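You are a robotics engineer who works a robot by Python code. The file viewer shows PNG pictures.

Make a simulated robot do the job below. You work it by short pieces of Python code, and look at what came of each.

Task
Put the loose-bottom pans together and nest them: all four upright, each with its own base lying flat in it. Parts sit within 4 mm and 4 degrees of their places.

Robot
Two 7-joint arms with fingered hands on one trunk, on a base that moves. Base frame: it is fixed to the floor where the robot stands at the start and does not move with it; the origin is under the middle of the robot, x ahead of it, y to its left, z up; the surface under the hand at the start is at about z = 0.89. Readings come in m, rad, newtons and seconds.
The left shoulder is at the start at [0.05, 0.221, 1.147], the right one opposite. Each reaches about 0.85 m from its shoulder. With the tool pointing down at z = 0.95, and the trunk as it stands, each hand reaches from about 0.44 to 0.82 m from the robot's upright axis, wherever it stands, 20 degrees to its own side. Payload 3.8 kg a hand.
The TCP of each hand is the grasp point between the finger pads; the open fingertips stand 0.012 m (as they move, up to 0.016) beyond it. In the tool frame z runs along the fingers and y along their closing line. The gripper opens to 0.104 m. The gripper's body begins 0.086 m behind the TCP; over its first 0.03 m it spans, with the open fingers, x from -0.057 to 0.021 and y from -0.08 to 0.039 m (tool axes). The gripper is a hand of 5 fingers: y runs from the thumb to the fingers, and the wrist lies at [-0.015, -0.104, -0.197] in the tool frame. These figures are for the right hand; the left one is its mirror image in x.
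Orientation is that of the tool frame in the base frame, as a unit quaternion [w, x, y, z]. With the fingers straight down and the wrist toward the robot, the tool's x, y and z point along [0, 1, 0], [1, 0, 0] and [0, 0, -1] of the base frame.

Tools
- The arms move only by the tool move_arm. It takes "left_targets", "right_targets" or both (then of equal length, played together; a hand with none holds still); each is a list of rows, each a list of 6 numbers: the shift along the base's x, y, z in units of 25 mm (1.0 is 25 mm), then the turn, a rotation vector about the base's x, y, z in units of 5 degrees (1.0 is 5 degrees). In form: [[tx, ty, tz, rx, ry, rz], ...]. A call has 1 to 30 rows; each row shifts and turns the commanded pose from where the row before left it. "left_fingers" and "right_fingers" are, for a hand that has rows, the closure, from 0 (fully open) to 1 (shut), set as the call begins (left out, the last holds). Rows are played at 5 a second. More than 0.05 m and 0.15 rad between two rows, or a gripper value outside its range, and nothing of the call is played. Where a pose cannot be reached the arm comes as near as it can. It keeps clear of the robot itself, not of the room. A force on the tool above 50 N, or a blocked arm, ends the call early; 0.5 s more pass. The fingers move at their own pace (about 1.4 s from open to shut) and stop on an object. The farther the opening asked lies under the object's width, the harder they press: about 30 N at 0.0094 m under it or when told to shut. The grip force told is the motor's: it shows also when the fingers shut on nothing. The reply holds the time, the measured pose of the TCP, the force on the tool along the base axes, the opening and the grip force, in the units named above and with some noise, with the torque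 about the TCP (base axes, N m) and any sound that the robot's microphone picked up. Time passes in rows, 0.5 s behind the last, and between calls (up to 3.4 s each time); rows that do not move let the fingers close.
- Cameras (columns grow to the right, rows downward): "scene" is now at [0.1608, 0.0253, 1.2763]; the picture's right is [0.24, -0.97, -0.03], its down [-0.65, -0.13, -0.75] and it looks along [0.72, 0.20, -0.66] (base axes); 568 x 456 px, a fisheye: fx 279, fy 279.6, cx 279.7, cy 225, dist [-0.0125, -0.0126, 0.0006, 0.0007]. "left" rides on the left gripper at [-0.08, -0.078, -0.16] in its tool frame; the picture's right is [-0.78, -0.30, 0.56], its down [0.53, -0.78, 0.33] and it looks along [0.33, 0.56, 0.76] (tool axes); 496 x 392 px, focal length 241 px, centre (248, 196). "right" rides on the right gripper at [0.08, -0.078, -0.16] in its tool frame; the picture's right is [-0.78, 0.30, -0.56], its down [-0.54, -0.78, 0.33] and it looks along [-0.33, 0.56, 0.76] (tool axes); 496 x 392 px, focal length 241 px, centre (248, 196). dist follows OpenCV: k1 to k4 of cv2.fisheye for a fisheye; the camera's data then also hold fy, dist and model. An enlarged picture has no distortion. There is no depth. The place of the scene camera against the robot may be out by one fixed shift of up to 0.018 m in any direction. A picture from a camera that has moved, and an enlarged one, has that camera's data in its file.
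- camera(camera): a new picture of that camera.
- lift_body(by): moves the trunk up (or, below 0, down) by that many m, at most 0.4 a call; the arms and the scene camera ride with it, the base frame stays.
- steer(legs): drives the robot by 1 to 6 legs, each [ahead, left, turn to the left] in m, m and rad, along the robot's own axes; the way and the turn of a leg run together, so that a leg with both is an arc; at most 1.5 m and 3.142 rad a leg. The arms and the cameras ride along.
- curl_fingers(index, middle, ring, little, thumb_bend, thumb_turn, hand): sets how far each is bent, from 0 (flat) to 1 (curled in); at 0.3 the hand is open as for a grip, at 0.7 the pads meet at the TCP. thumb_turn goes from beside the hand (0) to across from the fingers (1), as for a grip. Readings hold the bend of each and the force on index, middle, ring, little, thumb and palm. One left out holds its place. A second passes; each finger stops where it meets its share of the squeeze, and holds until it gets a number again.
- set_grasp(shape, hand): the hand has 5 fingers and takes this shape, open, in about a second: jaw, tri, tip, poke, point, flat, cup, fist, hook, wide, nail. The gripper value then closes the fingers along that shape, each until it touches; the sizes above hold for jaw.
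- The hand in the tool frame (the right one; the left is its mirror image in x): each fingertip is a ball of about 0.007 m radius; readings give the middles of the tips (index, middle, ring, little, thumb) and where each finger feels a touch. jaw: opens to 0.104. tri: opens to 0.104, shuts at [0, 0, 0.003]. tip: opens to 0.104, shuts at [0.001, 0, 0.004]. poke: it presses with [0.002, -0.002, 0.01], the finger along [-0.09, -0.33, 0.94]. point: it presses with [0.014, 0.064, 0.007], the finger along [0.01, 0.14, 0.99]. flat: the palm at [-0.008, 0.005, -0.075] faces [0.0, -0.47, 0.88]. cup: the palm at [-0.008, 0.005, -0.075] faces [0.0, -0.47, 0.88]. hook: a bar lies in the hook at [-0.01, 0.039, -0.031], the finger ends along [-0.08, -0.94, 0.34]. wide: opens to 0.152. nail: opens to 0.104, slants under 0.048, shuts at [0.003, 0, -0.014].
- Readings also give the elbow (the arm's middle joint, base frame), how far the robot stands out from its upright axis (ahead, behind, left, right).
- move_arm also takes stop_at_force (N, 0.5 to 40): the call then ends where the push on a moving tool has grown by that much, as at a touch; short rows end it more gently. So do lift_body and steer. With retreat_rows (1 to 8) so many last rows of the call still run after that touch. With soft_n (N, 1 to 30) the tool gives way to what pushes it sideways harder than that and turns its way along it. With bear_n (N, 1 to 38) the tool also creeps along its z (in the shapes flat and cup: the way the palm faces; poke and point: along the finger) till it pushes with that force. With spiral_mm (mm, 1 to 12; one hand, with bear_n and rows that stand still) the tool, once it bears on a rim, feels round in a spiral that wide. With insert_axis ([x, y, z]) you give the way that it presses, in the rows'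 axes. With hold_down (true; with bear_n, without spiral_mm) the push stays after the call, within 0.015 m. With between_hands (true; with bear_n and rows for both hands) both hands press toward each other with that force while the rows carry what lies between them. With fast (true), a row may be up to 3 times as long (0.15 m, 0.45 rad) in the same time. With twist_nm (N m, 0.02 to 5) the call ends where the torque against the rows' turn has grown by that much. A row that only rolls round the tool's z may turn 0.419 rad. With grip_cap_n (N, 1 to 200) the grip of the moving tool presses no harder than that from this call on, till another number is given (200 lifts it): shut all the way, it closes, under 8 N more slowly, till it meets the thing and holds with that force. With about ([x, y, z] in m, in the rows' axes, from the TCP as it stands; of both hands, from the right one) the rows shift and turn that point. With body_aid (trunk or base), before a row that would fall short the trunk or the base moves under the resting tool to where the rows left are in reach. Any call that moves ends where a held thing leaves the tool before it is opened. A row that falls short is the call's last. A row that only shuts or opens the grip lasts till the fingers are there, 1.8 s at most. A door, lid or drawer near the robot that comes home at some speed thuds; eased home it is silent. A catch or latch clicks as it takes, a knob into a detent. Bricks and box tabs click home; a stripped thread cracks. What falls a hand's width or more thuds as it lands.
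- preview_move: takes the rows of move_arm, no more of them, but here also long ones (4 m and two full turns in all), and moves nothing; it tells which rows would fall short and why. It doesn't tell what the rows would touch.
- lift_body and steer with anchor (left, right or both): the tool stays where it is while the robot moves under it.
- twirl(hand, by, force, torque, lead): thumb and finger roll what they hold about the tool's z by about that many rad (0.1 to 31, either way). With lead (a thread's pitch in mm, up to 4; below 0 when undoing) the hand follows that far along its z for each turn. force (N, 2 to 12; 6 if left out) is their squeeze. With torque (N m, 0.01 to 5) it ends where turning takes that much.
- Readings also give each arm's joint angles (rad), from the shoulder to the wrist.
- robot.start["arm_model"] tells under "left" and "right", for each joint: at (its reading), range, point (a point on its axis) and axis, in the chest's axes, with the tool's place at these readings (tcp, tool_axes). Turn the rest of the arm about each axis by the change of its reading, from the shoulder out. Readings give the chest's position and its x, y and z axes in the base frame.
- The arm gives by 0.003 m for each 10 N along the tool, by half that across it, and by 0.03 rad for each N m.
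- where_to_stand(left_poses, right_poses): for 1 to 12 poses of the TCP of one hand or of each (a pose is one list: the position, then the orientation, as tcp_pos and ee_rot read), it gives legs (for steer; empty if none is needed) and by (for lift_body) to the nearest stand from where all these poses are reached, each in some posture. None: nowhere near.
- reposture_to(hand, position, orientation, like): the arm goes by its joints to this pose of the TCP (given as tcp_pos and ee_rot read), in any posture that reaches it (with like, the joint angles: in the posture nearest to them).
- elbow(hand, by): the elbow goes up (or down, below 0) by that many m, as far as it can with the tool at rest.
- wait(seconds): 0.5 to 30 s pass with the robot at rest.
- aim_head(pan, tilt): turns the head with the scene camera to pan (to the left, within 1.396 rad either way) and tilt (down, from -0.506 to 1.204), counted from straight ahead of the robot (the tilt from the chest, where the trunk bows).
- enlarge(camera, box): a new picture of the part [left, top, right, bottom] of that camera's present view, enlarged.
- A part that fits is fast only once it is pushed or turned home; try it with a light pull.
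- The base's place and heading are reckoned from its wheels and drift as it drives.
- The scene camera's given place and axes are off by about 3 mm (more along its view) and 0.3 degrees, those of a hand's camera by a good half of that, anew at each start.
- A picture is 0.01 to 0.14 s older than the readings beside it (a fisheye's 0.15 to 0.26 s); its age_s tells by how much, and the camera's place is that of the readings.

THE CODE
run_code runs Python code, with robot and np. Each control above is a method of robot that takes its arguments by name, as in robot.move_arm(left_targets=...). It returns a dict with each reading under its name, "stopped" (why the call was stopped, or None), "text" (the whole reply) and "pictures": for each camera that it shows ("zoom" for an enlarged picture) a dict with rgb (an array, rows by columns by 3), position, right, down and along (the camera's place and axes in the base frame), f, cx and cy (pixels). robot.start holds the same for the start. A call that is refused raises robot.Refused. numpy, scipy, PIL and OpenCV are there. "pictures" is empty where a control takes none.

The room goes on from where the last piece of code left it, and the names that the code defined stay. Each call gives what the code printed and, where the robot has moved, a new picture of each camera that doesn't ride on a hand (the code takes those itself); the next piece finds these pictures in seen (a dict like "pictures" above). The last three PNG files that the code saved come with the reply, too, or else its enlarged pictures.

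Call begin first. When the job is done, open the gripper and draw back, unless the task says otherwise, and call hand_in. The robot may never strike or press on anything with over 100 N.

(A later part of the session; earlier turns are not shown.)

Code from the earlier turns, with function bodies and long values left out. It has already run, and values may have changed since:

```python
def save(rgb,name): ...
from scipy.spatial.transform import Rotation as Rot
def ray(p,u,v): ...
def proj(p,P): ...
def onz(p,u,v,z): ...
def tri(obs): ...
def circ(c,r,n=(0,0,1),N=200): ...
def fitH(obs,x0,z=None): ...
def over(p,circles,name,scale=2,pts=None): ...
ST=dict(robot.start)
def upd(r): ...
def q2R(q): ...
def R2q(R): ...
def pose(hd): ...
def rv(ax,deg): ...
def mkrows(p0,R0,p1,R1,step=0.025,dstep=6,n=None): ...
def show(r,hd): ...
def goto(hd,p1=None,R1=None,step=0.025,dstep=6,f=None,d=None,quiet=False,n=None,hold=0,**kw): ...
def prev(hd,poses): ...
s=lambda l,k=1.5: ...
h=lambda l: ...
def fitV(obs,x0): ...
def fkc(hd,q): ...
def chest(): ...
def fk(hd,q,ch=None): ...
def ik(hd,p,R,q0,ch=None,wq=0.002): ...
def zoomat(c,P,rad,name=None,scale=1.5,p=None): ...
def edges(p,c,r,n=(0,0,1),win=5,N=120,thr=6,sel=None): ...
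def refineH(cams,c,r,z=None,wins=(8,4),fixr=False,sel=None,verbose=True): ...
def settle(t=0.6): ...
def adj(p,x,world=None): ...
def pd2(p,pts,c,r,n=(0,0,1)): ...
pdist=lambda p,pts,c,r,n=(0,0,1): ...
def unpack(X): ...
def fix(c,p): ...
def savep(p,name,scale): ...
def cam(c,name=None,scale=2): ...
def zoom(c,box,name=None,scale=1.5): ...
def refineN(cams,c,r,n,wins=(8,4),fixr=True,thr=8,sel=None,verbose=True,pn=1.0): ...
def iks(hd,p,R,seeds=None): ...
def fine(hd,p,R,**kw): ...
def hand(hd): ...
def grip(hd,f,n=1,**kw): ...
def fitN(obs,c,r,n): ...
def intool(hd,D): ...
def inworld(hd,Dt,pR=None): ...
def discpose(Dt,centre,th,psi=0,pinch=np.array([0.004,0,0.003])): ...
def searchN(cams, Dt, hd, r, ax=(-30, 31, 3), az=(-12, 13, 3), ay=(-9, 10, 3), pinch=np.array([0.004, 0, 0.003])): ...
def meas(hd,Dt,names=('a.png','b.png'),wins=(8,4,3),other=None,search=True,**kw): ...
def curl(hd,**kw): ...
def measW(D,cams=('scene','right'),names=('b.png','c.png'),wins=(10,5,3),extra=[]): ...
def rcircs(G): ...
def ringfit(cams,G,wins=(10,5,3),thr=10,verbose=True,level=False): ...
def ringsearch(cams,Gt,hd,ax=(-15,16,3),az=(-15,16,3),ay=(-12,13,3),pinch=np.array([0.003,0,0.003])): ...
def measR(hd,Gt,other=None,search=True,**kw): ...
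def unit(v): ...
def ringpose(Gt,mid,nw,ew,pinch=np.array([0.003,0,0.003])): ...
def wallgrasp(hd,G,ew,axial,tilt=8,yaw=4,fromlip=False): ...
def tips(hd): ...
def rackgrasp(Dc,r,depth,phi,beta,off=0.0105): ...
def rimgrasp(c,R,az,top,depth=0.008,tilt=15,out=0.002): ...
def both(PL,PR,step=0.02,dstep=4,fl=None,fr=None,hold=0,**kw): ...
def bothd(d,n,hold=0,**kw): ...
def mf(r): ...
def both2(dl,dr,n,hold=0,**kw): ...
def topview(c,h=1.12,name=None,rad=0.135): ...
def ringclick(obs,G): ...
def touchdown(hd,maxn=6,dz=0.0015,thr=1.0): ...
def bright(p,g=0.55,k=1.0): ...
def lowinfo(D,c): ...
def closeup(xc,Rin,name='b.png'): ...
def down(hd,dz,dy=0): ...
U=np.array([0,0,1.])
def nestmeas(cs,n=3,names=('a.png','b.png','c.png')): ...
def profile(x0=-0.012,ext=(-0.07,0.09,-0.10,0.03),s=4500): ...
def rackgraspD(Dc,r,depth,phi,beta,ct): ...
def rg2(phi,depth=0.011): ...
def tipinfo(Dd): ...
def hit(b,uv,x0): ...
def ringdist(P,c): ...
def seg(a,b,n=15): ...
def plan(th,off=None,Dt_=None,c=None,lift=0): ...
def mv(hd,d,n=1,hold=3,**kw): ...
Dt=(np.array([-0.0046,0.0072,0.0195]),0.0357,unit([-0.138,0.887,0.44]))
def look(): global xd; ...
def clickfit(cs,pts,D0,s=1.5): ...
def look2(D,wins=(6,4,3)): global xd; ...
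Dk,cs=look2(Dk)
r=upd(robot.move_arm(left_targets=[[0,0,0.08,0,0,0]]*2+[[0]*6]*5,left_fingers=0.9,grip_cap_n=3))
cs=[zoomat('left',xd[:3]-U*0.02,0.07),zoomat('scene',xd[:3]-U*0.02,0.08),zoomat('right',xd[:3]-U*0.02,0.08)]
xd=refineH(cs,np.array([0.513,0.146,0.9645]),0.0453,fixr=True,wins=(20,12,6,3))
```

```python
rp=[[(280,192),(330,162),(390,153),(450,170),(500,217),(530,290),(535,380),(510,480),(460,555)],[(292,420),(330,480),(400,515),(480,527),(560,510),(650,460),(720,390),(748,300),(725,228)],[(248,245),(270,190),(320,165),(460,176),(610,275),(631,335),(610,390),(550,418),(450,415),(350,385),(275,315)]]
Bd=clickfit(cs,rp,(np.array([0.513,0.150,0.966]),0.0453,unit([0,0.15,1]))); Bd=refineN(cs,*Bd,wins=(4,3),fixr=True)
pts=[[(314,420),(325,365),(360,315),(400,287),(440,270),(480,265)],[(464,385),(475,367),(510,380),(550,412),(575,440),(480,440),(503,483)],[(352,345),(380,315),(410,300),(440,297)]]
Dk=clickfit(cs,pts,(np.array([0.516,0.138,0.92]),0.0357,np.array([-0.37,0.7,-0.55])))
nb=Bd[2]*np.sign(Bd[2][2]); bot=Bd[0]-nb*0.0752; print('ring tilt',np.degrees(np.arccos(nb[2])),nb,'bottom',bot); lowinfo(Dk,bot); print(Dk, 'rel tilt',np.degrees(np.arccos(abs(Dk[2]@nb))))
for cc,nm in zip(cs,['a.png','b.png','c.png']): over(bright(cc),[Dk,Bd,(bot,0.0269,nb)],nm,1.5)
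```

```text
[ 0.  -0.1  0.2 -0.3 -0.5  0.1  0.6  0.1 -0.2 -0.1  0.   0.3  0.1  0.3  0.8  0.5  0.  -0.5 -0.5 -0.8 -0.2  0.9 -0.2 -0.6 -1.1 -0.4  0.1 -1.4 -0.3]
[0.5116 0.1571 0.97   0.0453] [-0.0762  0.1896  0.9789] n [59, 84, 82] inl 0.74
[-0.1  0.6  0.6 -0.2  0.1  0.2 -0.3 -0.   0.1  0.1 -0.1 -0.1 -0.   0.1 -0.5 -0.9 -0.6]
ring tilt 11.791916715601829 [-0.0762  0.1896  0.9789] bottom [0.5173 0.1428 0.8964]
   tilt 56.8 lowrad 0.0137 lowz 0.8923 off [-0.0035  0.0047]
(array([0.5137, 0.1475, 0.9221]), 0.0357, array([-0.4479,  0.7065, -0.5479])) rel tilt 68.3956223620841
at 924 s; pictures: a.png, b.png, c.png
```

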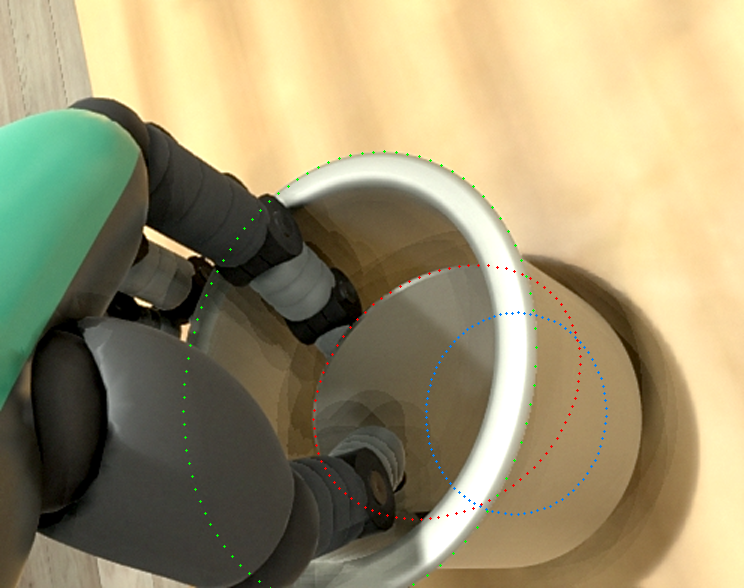

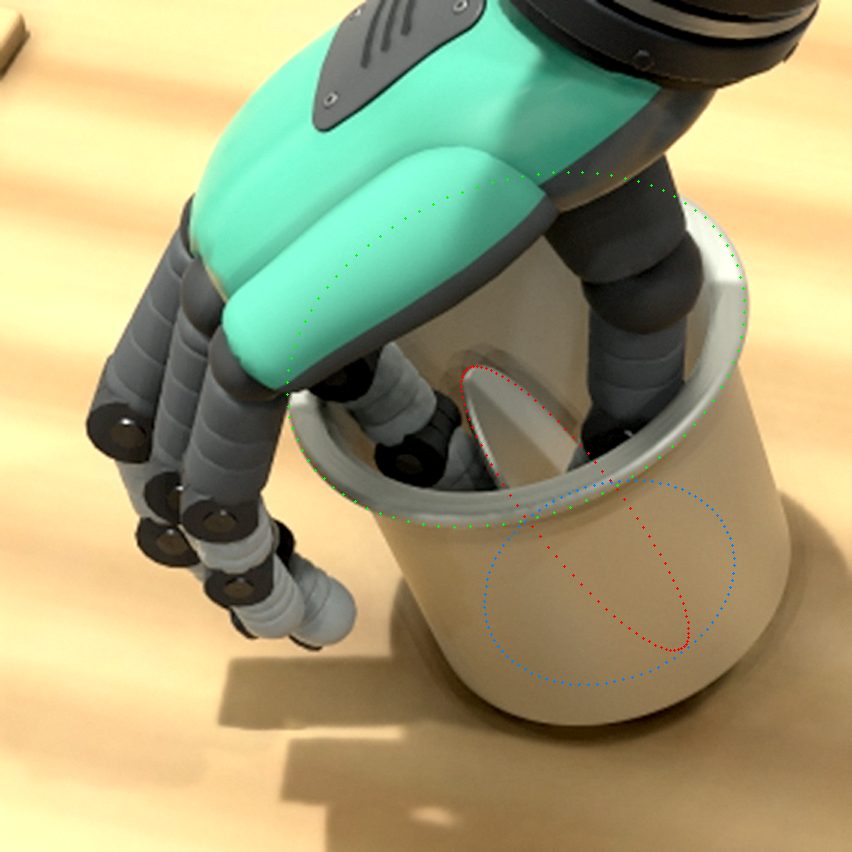

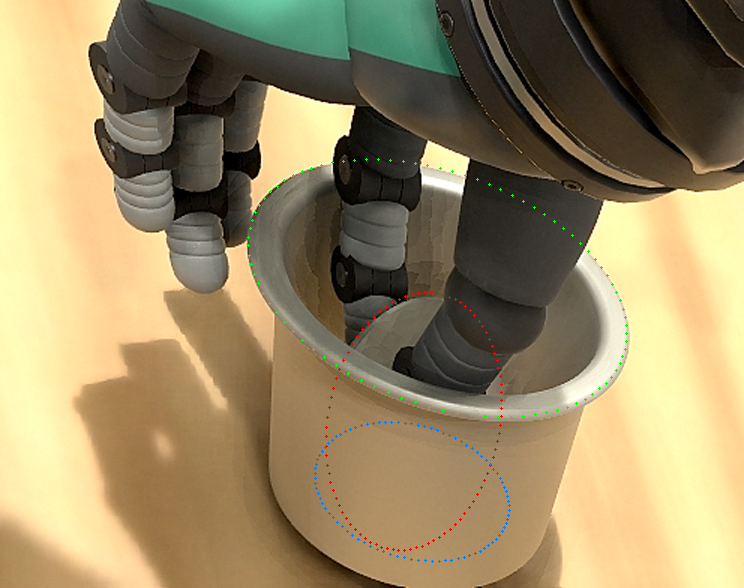

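```python
upd(robot.move_arm(left_targets=[[0]*6],grip_cap_n=200)); hand('left')
curl('left',middle=0.3,ring=0.3,little=0.3)
p,R=pose('left'); tip=R@np.array(ST['left_fingertips'][0])
d=np.array([0.37,-0.93,0])*0.009+U*0.001
r=upd(robot.move_arm(left_targets=[list(map(float,np.r_[d/0.025/6,0,0,15/5/6]))]*6+[[0]*6]*3,about=list(map(float,tip)))); show(r,'left'); hand('left')
curl('left',index=0.66,thumb_bend=0.67)
cs=[zoomat('left',xd[:3]*[1,1,0]+[0,-0.01,0.945],0.07,'a.png'),zoomat('scene',[0.513,0.148,0.945],0.08,'b.png'),zoomat('right',[0.513,0.148,0.945],0.07,'c.png')]
```

```text
bend [0.68, 0.32, 0.32, 0.4, 0.62, 1.0] ff [0.6, 0.1, 0.0, 0.1, 0.1, 0.0] tips [[-0.0061, 0.0105, 0.0042], [0.0108, 0.0559, 0.004], [0.0276, 0.0566, -0.0003], [0.0418, 0.0493, -0.0148], [0.0001, -0.0158, 0.0024]]
left t 925.3 pos [0.4969 0.1546 0.9433] z [-0.04  -0.194 -0.98 ] y [-0.124  0.974 -0.188] F [-1.0, -1.0, 0.3] T [0.01, -0.01, 0.0] w 0.0115 g 0.1 stop None
    ['left_mean force: [-0.09, -0.37, 0.22]', 'left_touch: [[-0.0072, 0.0336, -0.0258], -, -, -, -]', 'right_mean force: [0.02, -0.04, 0.06]']
 bend [0.68, 0.3, 0.3, 0.3, 0.62, 1.0] ff [0.6, 0.0, 0.1, 0.0, 0.0, 0.0] tips [[-0.0061, 0.0105, 0.0042], [0.0116, 0.0581, 0.0036], [0.0276, 0.0601, -0.0001], [0.0434, 0.0567, -0.0185], [0.0001, -0.0158, 0.0024]]
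left t 927.2 pos [0.5037 0.1444 0.9448] z [ 0.009 -0.197 -0.98 ] y [-0.37   0.91  -0.186] F [-0.3, 1.0, -1.1] T [-0.01, 0.01, 0.02] w 0.0116 g 0.5 stop None
    ['left_mean force: [0.0, 0.5, 0.26]', 'left_touch: [-, -, -, -, [0.002, -0.035, -0.0121]]', 'right_mean force: [-0.09, -0.14, 0.21]', "left joints allow a turn about the tool's z of: [2.443, -0.349]"]
 bend [0.68, 0.3, 0.3, 0.3, 0.62, 1.0] ff [0.0, 0.1, 0.1, 0.1, 0.3, 0.1] tips [[-0.0061, 0.0105, 0.0042], [0.0116, 0.0581, 0.0036], [0.0276, 0.0601, -0.0001], [0.0434, 0.0567, -0.0185], [0.0001, -0.0158, 0.0024]]
left t 928.1 pos [0.5038 0.1444 0.9446] z [ 0.009 -0.197 -0.98 ] y [-0.368  0.911 -0.186] F [-0.5, -0.3, -0.4] T [0.02, -0.01, 0.0] w 0.009 g 0.1 stop None
    ['left_mean force: [0.13, 0.05, -0.03]', 'right_mean force: [0.37, -0.15, 0.21]']
 bend [0.66, 0.3, 0.3, 0.3, 0.68, 1.0] ff [0.1, 0.1, 0.0, 0.0, 0.0, 0.0] tips [[-0.006, 0.0118, 0.0039], [0.0116, 0.0581, 0.0036], [0.0276, 0.0601, -0.0001], [0.0434, 0.0567, -0.0185], [-0.0013, -0.0107, 0.0035]]
at 928 s; pictures: scene, a.png, b.png, c.png
```

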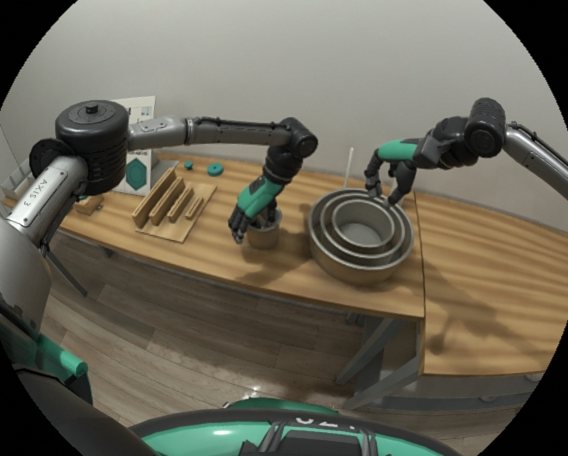

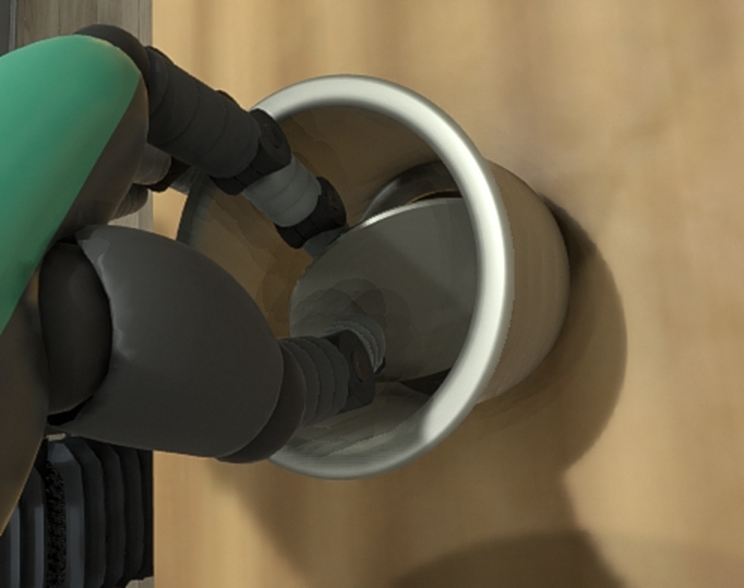

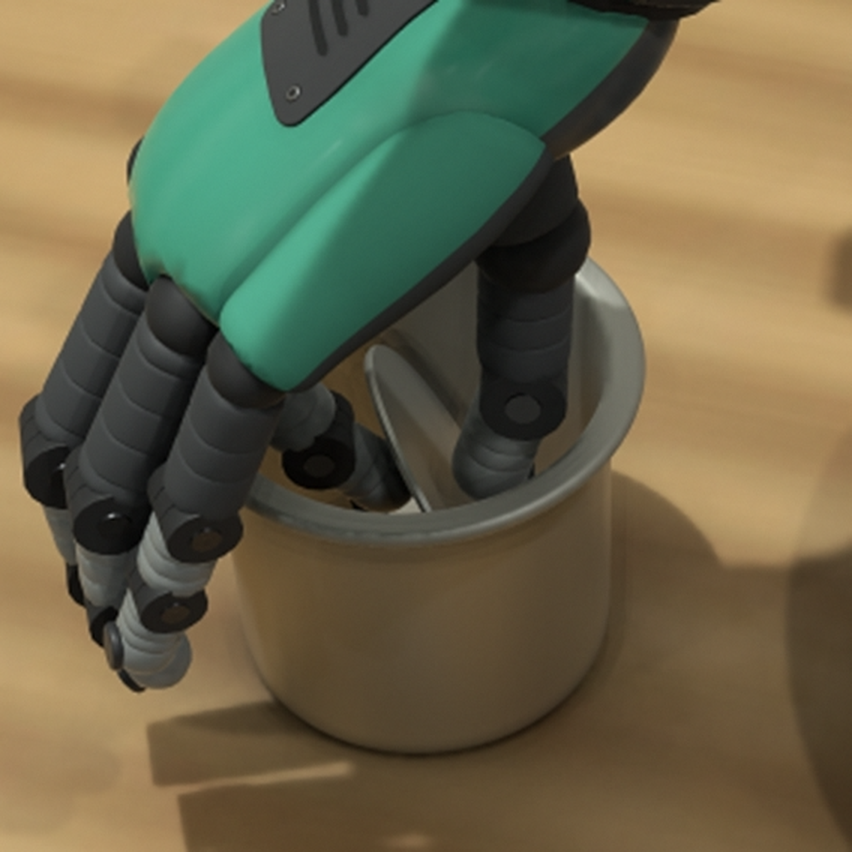

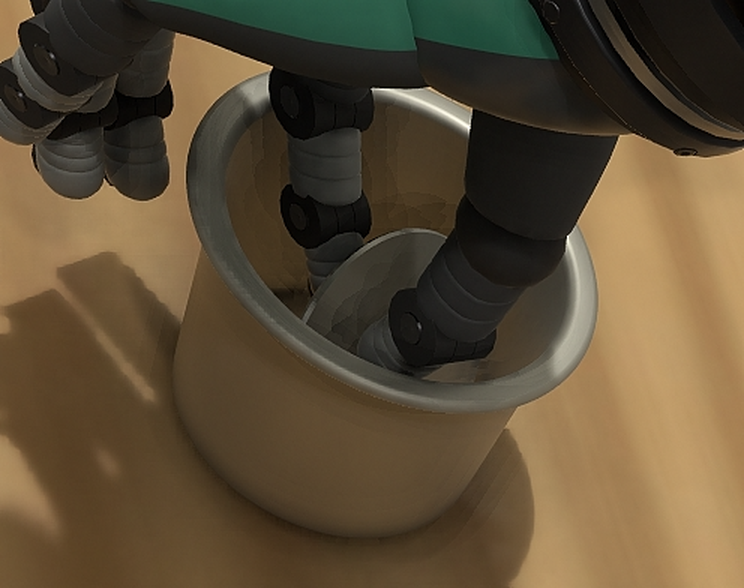

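```python
rp=[[(255,102),(300,80),(350,75),(420,95),(480,155),(512,250),(500,350),(450,435),(380,476),(300,470),(182,215)],[(300,533),(380,543),(470,535),(560,500),(625,440),(646,370),(620,290)],[(187,185),(205,115),(260,75),(430,89),(585,240),(598,310),(560,385),(490,410),(400,405),(290,355),(215,265)]]
Bd=clickfit(cs,rp,(np.array([0.508,0.150,0.965]),0.0453,U)); print(Bd); xd=refineH(cs,Bd[0],0.0453,fixr=True,wins=(4,3))
pts=[[(290,310),(303,270),(340,235),(385,212),(430,199),(460,198),(400,381),(440,371)],[(366,360),(378,345),(410,365),(445,405),(385,440),(422,508)],[(305,318),(335,275),(375,242),(410,229),(445,235)]]
Dk=clickfit(cs,pts,(np.array([0.51,0.145,0.922]),0.0357,np.array([-0.45,0.75,-0.45]))); print(Dk); lowinfo(Dk,xd); tipinfo(Dk); print(intool('left',Dk))
for cc,nm in zip(cs,['a.png','b.png','c.png']): over(bright(cc),[Dk,(xd[:3],xd[3]),(np.r_[xd[:2],0.891],0.0269)],nm,1.5)
```

```text
[-0.7 -0.4  0.2 -0.5 -0.5 -0.1  0.9  0.  -0.8  0.1 -0.5 -0.5  0.1  0.3  0.3 -0.  -0.1 -0.2 -0.4  0.1  0.8  0.7 -0.  -0.5 -0.7  0.  -0.3 -1.1 -0.1]
(array([0.5119, 0.1512, 0.9645]), 0.0453, array([-0.0152, -0.0403,  0.9991]))
[0.5123 0.1513 0.9653 0.0453] n [79, 78, 94] inl 0.6
[-0.   1.1  0.5 -0.1  0.3 -0.   0.1 -0.3  0.   0.   0.2  0.3  0.5  0.3 -0.5 -0.9 -1.1 -0.8 -0.4]
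(array([0.5165, 0.1438, 0.923 ]), 0.0357, array([-0.4255,  0.7889, -0.4433]))
   tilt 63.7 lowrad 0.0245 lowz 0.8910 off [ 0.0043 -0.0076]
index,thumb n [ 0.0083 -0.013 ] r [0.0214 0.0194]
(array([-0.013 , -0.0013,  0.0214]), 0.0357, array([0.0809, 0.9579, 0.2754]))
at 928 s; pictures: a.png, b.png, c.png
```

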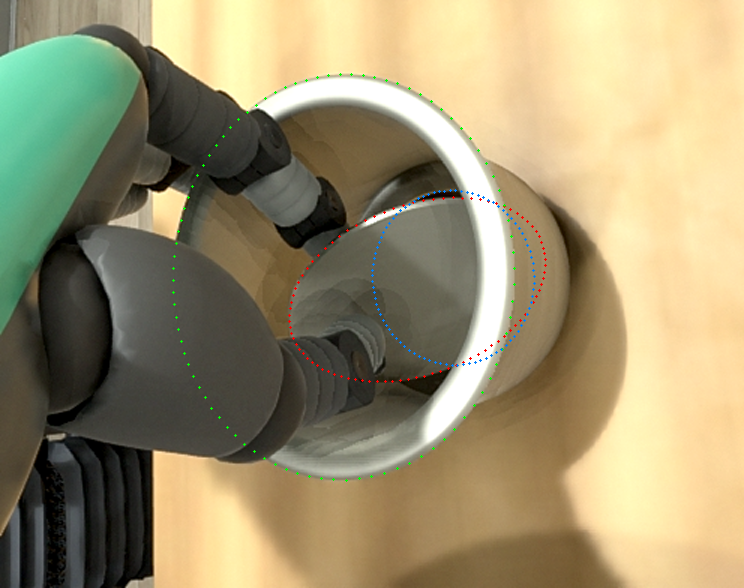

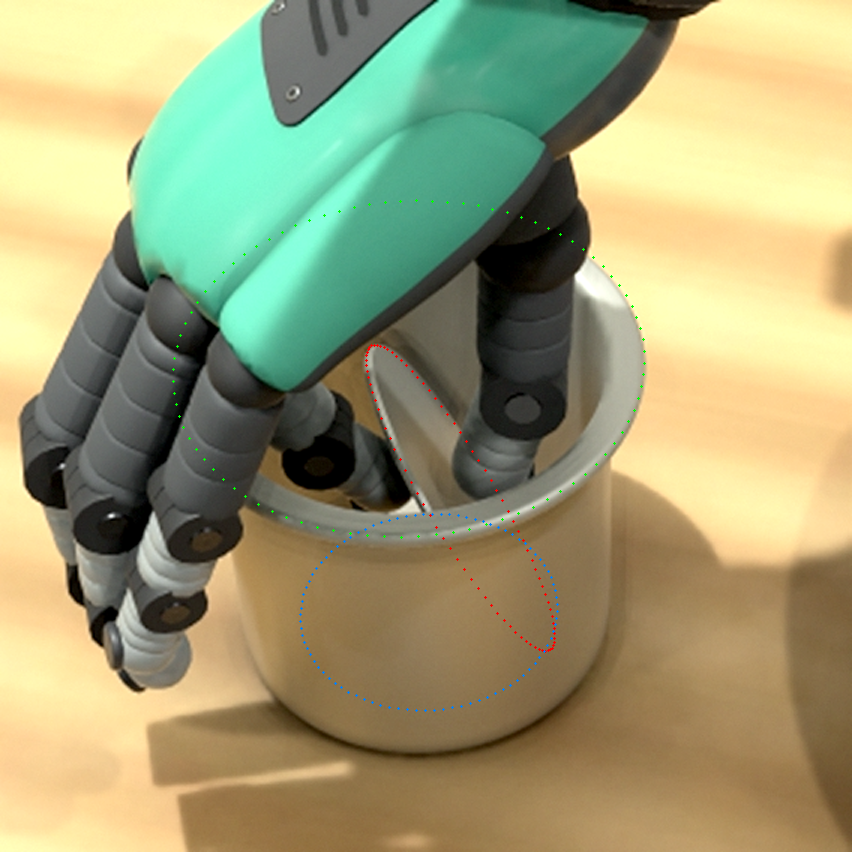

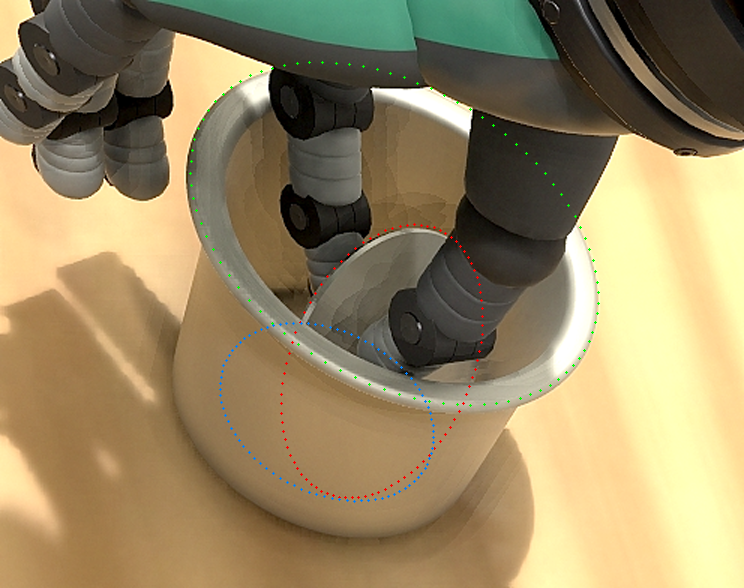

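```python
p,R=pose('left')
curl('left',index=0.64,thumb_bend=0.72)
mv('left',R@np.array([-0.005,0,0])-U*0.003,3)
curl('left',index=0.605,thumb_bend=0.765)
cs=[zoomat('left',[0.513,0.148,0.945],0.07),zoomat('scene',[0.513,0.148,0.945],0.08),zoomat('right',[0.513,0.148,0.945],0.07)]
xd=refineH(cs,xd[:3],0.0453,fixr=True,wins=(8,4,3))
def discsearch(cs,xd,azs,ths,lowrads=(0.026,0.030)):
    res=[]
    for az in azs:
        for th in ths:
            for lr in lowrads:
                t=np.radians(th); dv=rv('z',az)@[0,-1,0]; n=np.r_[-dv[:2]*np.sin(t),-np.cos(t)]
                c=np.r_[xd[:2]+dv[:2]*(lr-0.0357*np.cos(t)),0.891+0.0357*np.sin(t)]
                res.append((sum(len(edges(p,c,0.0357,n,win=max(2,2.5*p['f']/500))) for p in cs),az,th,lr,c,n))
    res.sort(key=lambda r:-r[0]); print([r[:4] for r in res[:5]]); return res[0][4],0.0357,res[0][5]
Dk=discsearch(cs,xd,range(0,45,5),range(48,66,2))
Dk=refineN(cs,*Dk,wins=(5,3),fixr=True); lowinfo(Dk,xd); tipinfo(Dk); print(intool('left',Dk))
for cc,nm in zip(cs,['a.png','b.png','c.png']): over(bright(cc),[Dk,(xd[:3],xd[3]),(np.r_[xd[:2],0.891],0.0269)],nm,1.5)
```

```text
left t 929.3 pos [0.5038 0.1443 0.9447] z [ 0.011 -0.195 -0.981] y [-0.368  0.911 -0.185] F [-0.7, 0.7, 0.0] T [-0.01, -0.03, 0.03] w 0.0054 g 0.0 stop None
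    ['left_mean force: [0.0, -0.22, -0.06]', 'right_mean force: [0.17, -0.32, 0.19]']
 bend [0.63, 0.3, 0.3, 0.3, 0.74, 1.0] ff [0.2, 0.0, 0.0, 0.0, 0.0, 0.0] tips [[-0.0056, 0.0146, 0.0051], [0.0116, 0.0581, 0.0036], [0.0276, 0.0601, -0.0001], [0.0434, 0.0567, -0.0185], [-0.0022, -0.005, 0.0018]]
[0.508  0.1472 0.9424] [-0.23, 0.08, 0.36] [[-0.01, 0.04, -0.0326], None, None, None, None] [0.6, 0.0, 0.0, 0.1, 0.0, 0.1] None
left t 932.3 pos [0.508  0.1474 0.9424] z [ 0.009 -0.197 -0.98 ] y [-0.368  0.911 -0.186] F [-0.7, 0.0, 0.6] T [0.02, -0.03, -0.01] w 0.0018 g 0.8 stop None
    ['left_mean force: [-0.07, -0.07, 0.18]', 'right_mean force: [0.14, -0.22, 0.0]']
 bend [0.6, 0.3, 0.3, 0.3, 0.78, 1.0] ff [0.3, 0.1, 0.1, 0.0, 0.2, 0.1] tips [[-0.0054, 0.0202, 0.0039], [0.0116, 0.0581, 0.0036], [0.0276, 0.0601, -0.0001], [0.0434, 0.0567, -0.0185], [-0.0035, 0.0049, -0.002]]
[0.5135 0.1522 0.9709 0.0453] n [13, 51, 55] inl 0.4
[(85, 30, 52, 0.026), (84, 25, 54, 0.026), (82, 25, 52, 0.026), (76, 25, 48, 0.026), (74, 35, 52, 0.026)]
[0.5185 0.1498 0.9258 0.0357] [-0.3607  0.6938 -0.6233] n [12, 36, 44] inl 0.72
   tilt 51.4 lowrad 0.0269 lowz 0.8978 off [ 0.0049 -0.0024]
index,thumb n [ 0.0111 -0.0051] r [0.0203 0.0194]
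(array([-0.0117,  0.0014,  0.0159]), np.float64(0.03570002023713153), array([0.0436, 0.881 , 0.4712]))
at 932 s; pictures: scene, a.png, b.png, c.png
```

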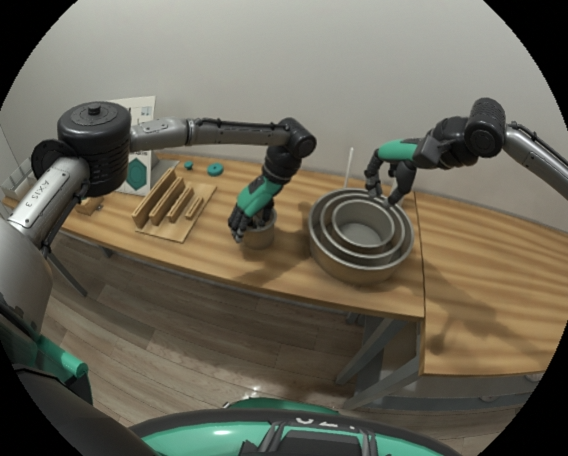

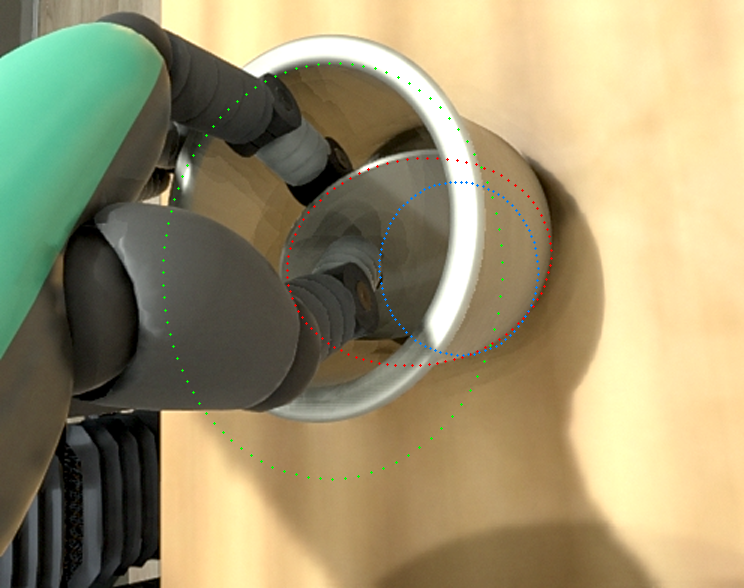

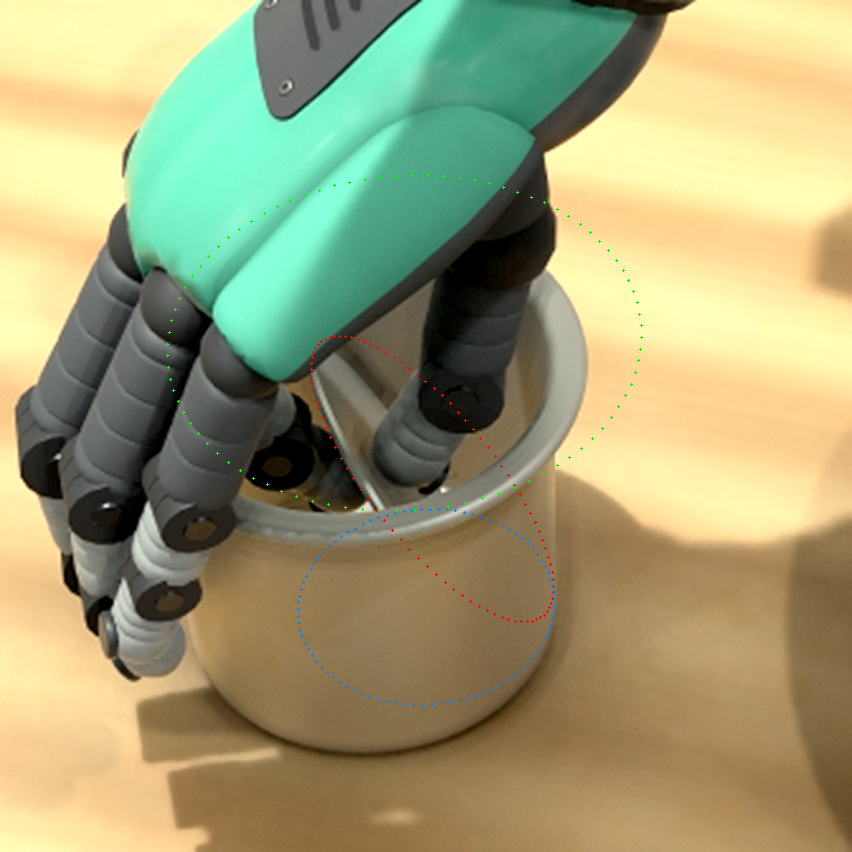

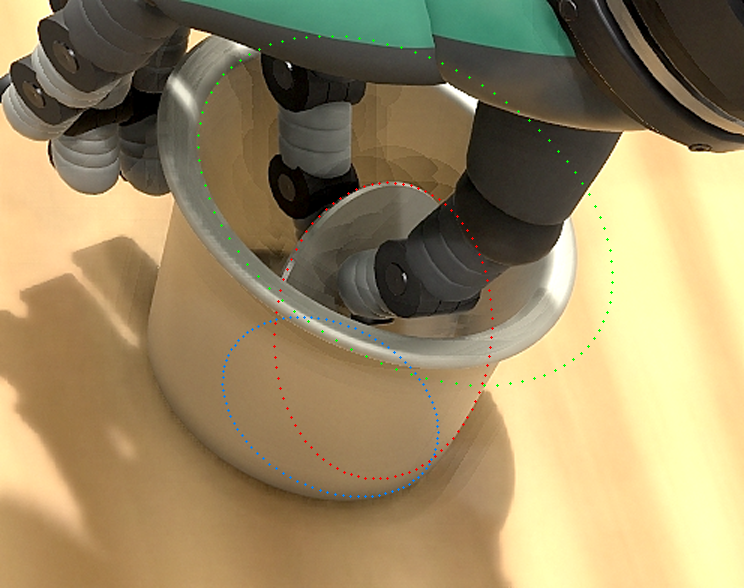

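```python
curl('left',index=0.635,thumb_bend=0.81)
mv('left',U*0.007,3)
def ringfind(cs,x0,rng=0.02):
    res=[]
    for dx in np.arange(-rng,rng+1e-6,0.0025):
        for dy in np.arange(-rng,rng+1e-6,0.0025):
            c=np.array([x0[0]+dx,x0[1]+dy,0.9648]); res.append((sum(len(edges(p,c,0.0453,win=max(2,3*p['f']/500))) for p in cs),c))
    res.sort(key=lambda r:-r[0]); 
    outs=[refineH(cs,r[1],0.0453,fixr=True,wins=(5,3),z=0.9648) for r in res[:3]]; return outs[0]
cs=[zoomat('left',[0.51,0.16,0.945],0.07),zoomat('scene',[0.51,0.16,0.945],0.08),zoomat('right',[0.51,0.16,0.945],0.07)]
xd=ringfind(cs,[0.51,0.16],0.01)
Dk=refineN(cs,*inworld('left',Dt),wins=(10,6,3),fixr=True); lowinfo(Dk,xd); tipinfo(Dk); print(intool('left',Dk))
for cc,nm in zip(cs,['a.png','b.png','c.png']): over(bright(cc),[Dk,(xd[:3],xd[3]),(np.r_[xd[:2],0.891],0.0269)],nm,1.5)
```

```text
left t 933.5 pos [0.508  0.1473 0.9424] z [ 0.011 -0.195 -0.981] y [-0.368  0.911 -0.185] F [-0.1, 0.6, 1.1] T [0.02, 0.03, 0.01] w 0.0 g 8.5 stop None
    ['left_mean force: [-0.28, 0.39, 0.14]', 'left_touch: [[-0.0059, 0.0154, 0.004], -, -, -, [-0.0044, 0.0148, -0.0044]]', 'right_mean force: [0.03, -0.25, -0.02]']
 bend [0.59, 0.3, 0.3, 0.3, 0.8, 1.0] ff [9.4, 0.1, 0.1, 0.1, 9.1, 0.0] tips [[-0.006, 0.0203, 0.0061], [0.0116, 0.0581, 0.0036], [0.0276, 0.0601, -0.0001], [0.0434, 0.0567, -0.0185], [-0.0052, 0.0113, -0.0063]]
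[0.5078 0.146  0.9498] [-0.12, 0.08, -0.3] [[-0.0057, 0.0146, 0.003], None, None, None, [-0.0042, 0.0158, -0.0038]] [9.2, 0.0, 0.0, 0.0, 9.1, 0.0] None
[0.5098 0.1613 0.9648 0.0453] n [72, 72, 89] inl 0.5
[0.5099 0.161  0.9648 0.0453] n [64, 74, 81] inl 0.54
[0.5112 0.1616 0.9648 0.0454] n [85, 73, 92] inl 0.63
[0.5134 0.1532 0.9292 0.0357] [-0.2129  0.8075 -0.5501] n [56, 41, 31] inl 0.92
   tilt 56.6 lowrad 0.0284 lowz 0.8994 off [ 0.0036 -0.0081]
index,thumb n [ 0.0058 -0.0073] r [0.0168 0.0246]
(array([-0.0091,  0.0083,  0.0189]), np.float64(0.0357001342358135), array([-0.1303,  0.9164,  0.3783]))
at 935 s; pictures: scene, a.png, b.png, c.png
```

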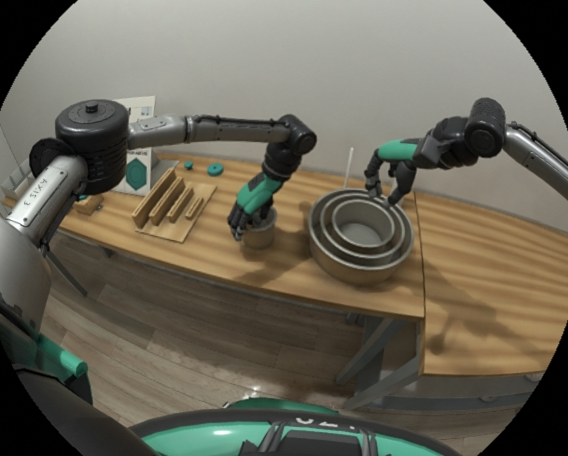

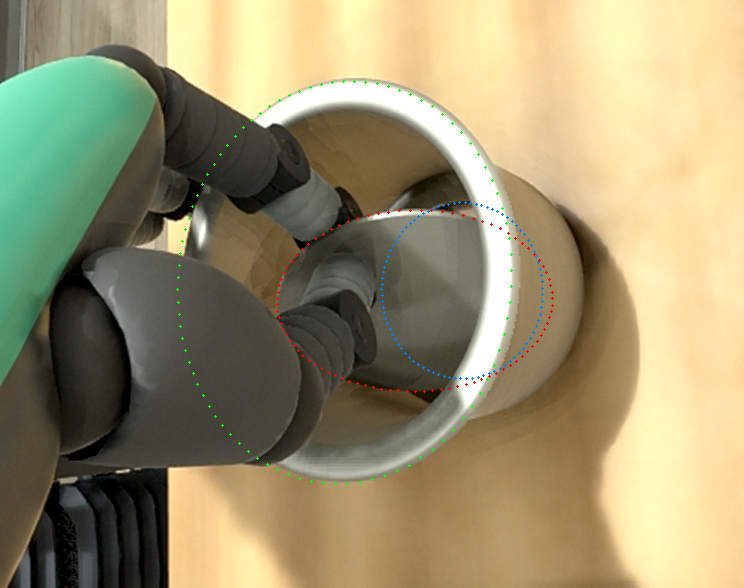

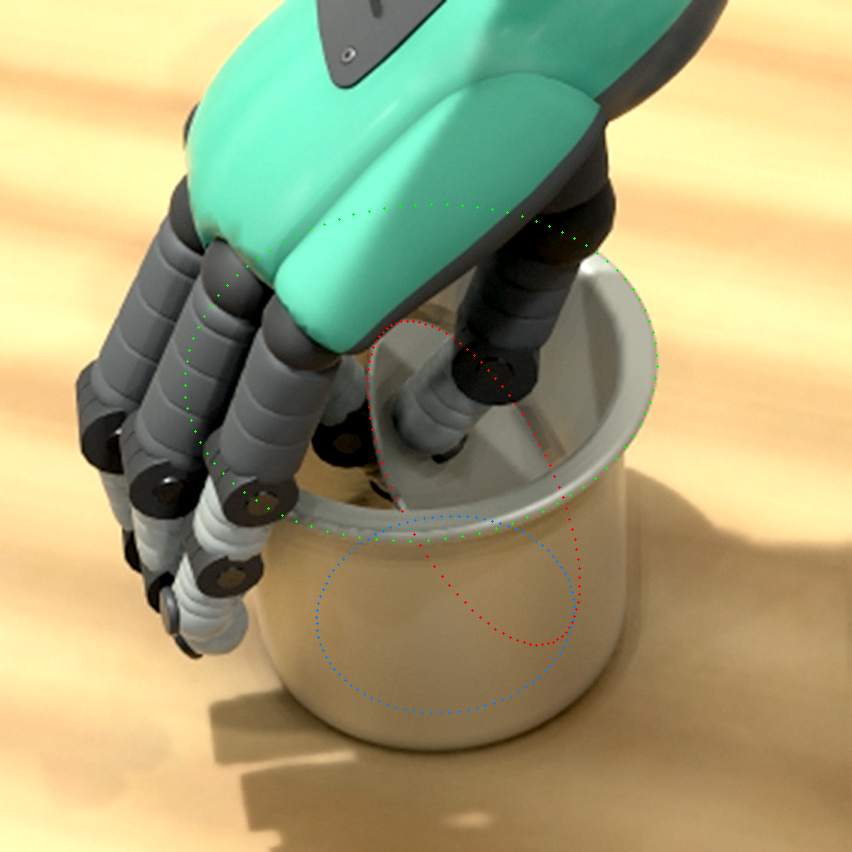

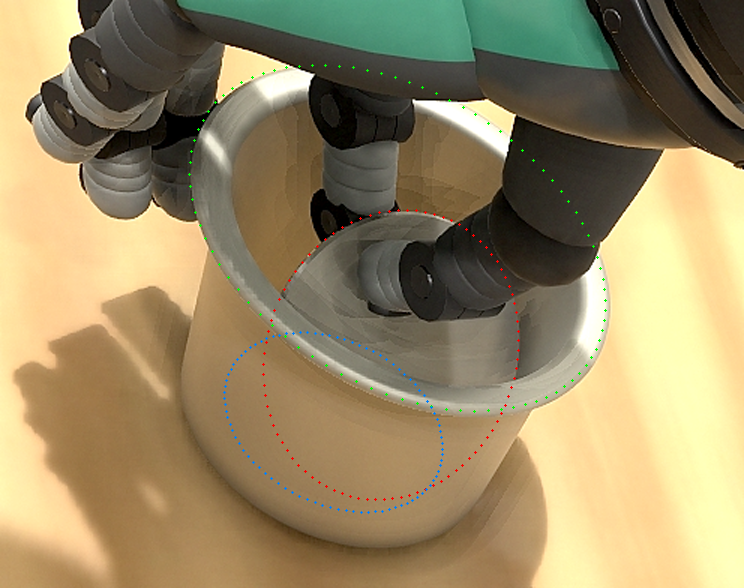

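```python
Dt=intool('left',Dk); dv=unit([0.213,-0.8075,0]); ax=np.cross(dv,U)  # turning about +ax raises the low edge
p,R=pose('left')
rot=ax*2.2/5/2
print('test',(Rot.from_rotvec(ax*0.04).as_matrix()@dv)[2])
r=upd(robot.move_arm(left_targets=[list(map(float,np.r_[0,0,0,rot]))]*2+[[0]*6]*3,about=list(map(float,Dk[0]-p)))); show(r,'left'); lowinfo(inworld('left',Dt),xd)
mv('left',dv*0.003-U*0.003,3); lowinfo(inworld('left',Dt),xd)
cs=[zoomat('left',[0.51,0.16,0.945],0.07),zoomat('scene',[0.51,0.16,0.945],0.08),zoomat('right',[0.51,0.16,0.945],0.07)]
xd=refineH(cs,xd[:3],0.0453,fixr=True,wins=(8,4,3),z=0.9648)
Dk=refineN(cs,*inworld('left',Dt),wins=(6,3),fixr=True); lowinfo(Dk,xd); tipinfo(Dk); print(intool('left',Dk))
for cc,nm in zip(cs,['a.png','b.png','c.png']): over(bright(cc),[Dk,(xd[:3],xd[3]),(np.r_[xd[:2],0.891],0.0269)],nm,1.5)
```

```text
test 0.03998933418663416
left t 935.8 pos [0.5079 0.1486 0.9495] z [ 0.021 -0.233 -0.972] y [-0.375  0.9   -0.224] F [-0.2, -0.5, 0.3] T [0.03, -0.02, 0.0] w 0.0 g 9.4 stop None
    ['left_mean force: [0.01, 0.41, -0.19]', 'left_touch: [[-0.0064, 0.0151, 0.0034], -, -, -, [-0.0049, 0.0158, -0.0036]]', 'right_mean force: [-0.33, 0.18, 0.1]', "left joints allow a turn about the tool's z of: [2.443, -0.524]"]
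   tilt 54.4 lowrad 0.0279 lowz 0.8996 off [ 0.0039 -0.0062]
[0.5092 0.1451 0.9474] [-0.37, 0.17, 0.1] [[-0.0063, 0.0157, 0.0045], None, None, None, [-0.0049, 0.0173, -0.0056]] [9.5, 0.0, 0.0, 0.0, 8.9, 0.1] None
   tilt 54.5 lowrad 0.0316 lowz 0.8975 off [ 0.0052 -0.0097]
[0.5096 0.1595 0.9648 0.0453] n [77, 70, 70] inl 0.48
[0.5136 0.151  0.9272 0.0357] [-0.2159  0.7929 -0.5698] n [49, 38, 36] inl 0.79
   tilt 55.3 lowrad 0.0296 lowz 0.8978 off [ 0.004  -0.0085]
index,thumb n [ 0.0065 -0.0057] r [0.0161 0.0247]
(array([-0.0077,  0.0081,  0.0184]), np.float64(0.035700182340380845), array([-0.1307,  0.9217,  0.3652]))
at 937 s; pictures: scene, a.png, b.png, c.png
```

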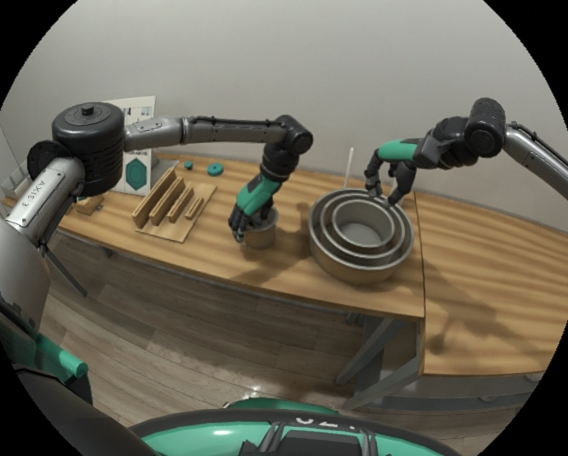

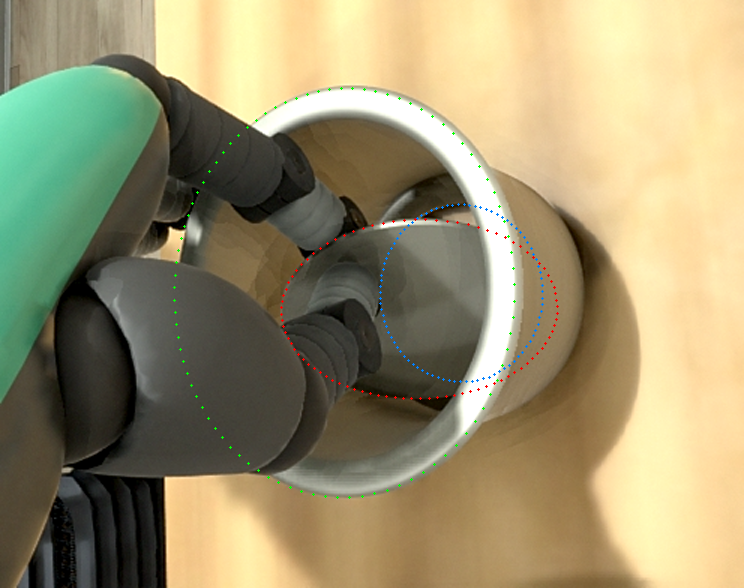

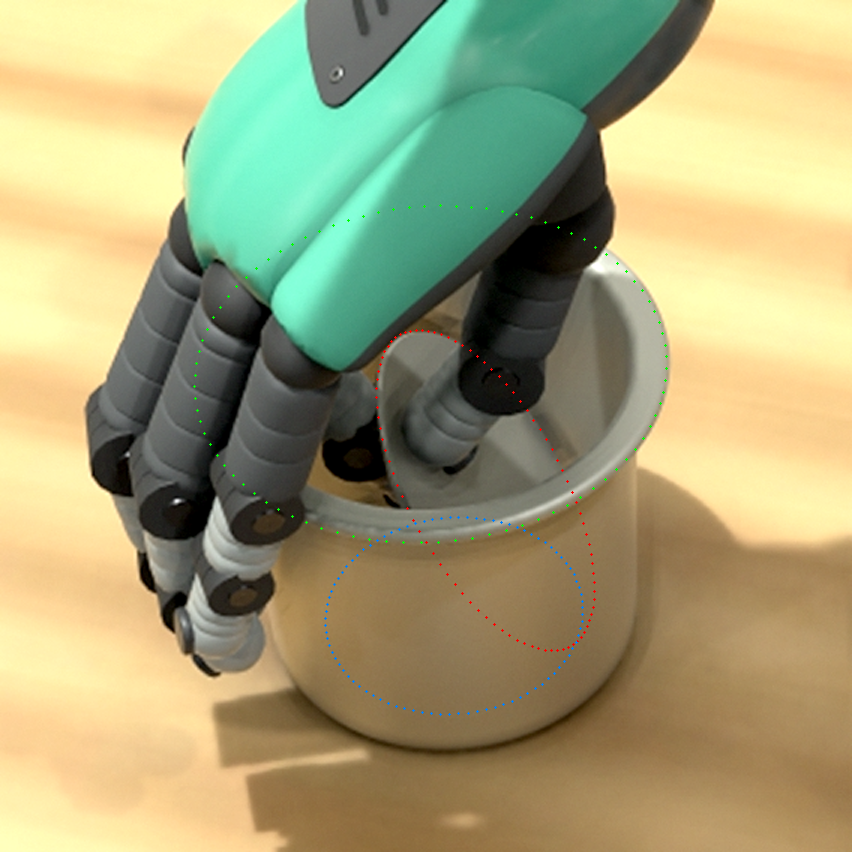

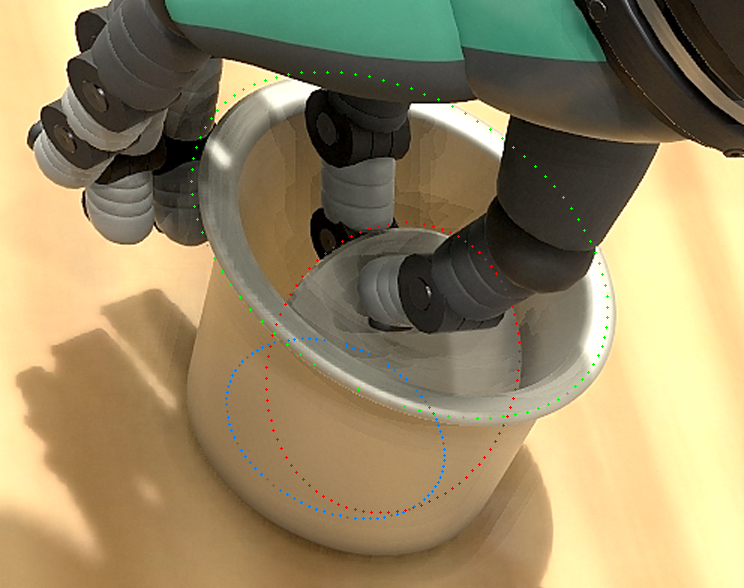

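```python
for i in range(8):
    r=mv('left',dv*0.0004-U*0.0015,1,hold=4); lowinfo(inworld('left',Dt),xd)
    if r['left_mean force'][2]>1.0: break
def look3(D,wins=(6,3)):
    global xd
    c=xd[:3]-U*0.02
    cs=[zoomat('left',c,0.065),zoomat('scene',c,0.075),zoomat('right',c,0.065)]
    xd=refineH(cs,xd[:3],0.0453,fixr=True,wins=(8,4,3),z=0.9648)
    Dk=refineN(cs,*D,wins=wins,fixr=True); lowinfo(Dk,xd); tipinfo(Dk); print(intool('left',Dk))
    for cc,nm in zip(cs,['a.png','b.png','c.png']): over(bright(cc),[Dk,(xd[:3],xd[3]),(np.r_[xd[:2],0.891],0.0269)],nm,1.5)
    return Dk,cs
Dk,cs=look3(inworld('left',Dt))
```

```text
[0.5089 0.1451 0.945 ] [-0.19, 0.07, -0.03] [[-0.0051, 0.0164, 0.0033], None, None, None, [-0.0055, 0.0166, -0.0057]] [9.6, 0.0, 0.0, 0.1, 8.9, 0.0] None
   tilt 54.5 lowrad 0.0298 lowz 0.8951 off [ 0.005  -0.0079]
[0.5085 0.144  0.9424] [0.08, 0.42, -0.07] [[-0.006, 0.0164, 0.0038], None, None, None, [-0.0053, 0.0172, -0.0055]] [9.5, 0.1, 0.0, 0.1, 9.1, 0.1] None
   tilt 54.5 lowrad 0.0307 lowz 0.8925 off [ 0.0046 -0.009 ]
[0.5099 0.1445 0.9419] [-0.58, 0.51, 0.53] [[-0.0061, 0.0159, 0.0042], None, None, None, [-0.0051, 0.0177, -0.0051]] [9.6, 0.1, 0.0, 0.0, 9.3, 0.1] None
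   tilt 54.5 lowrad 0.0308 lowz 0.8920 off [ 0.006  -0.0085]
[0.5096 0.1433 0.9402] [0.05, 0.65, 1.57] [[-0.0067, 0.0234, -0.015], None, None, None, [-0.0051, 0.0169, -0.0049]] [10.0, 0.0, 0.0, 0.0, 10.0, 0.0] None
   tilt 54.5 lowrad 0.0318 lowz 0.8903 off [ 0.0057 -0.0097]
[0.511  0.158  0.9648 0.0453] n [71, 75, 58] inl 0.43
[0.5149 0.1495 0.9215 0.0357] [-0.1908  0.7861 -0.5879] n [40, 31, 32] inl 0.69
   tilt 54.0 lowrad 0.0303 lowz 0.8926 off [ 0.0039 -0.0086]
index,thumb n [ 0.0069 -0.0061] r [0.0152 0.0243]
(array([-0.0085,  0.0077,  0.0169]), np.float64(0.03570022278536174), array([-0.1527,  0.9102,  0.3849]))
at 942 s; pictures: scene, a.png, b.png, c.png
```

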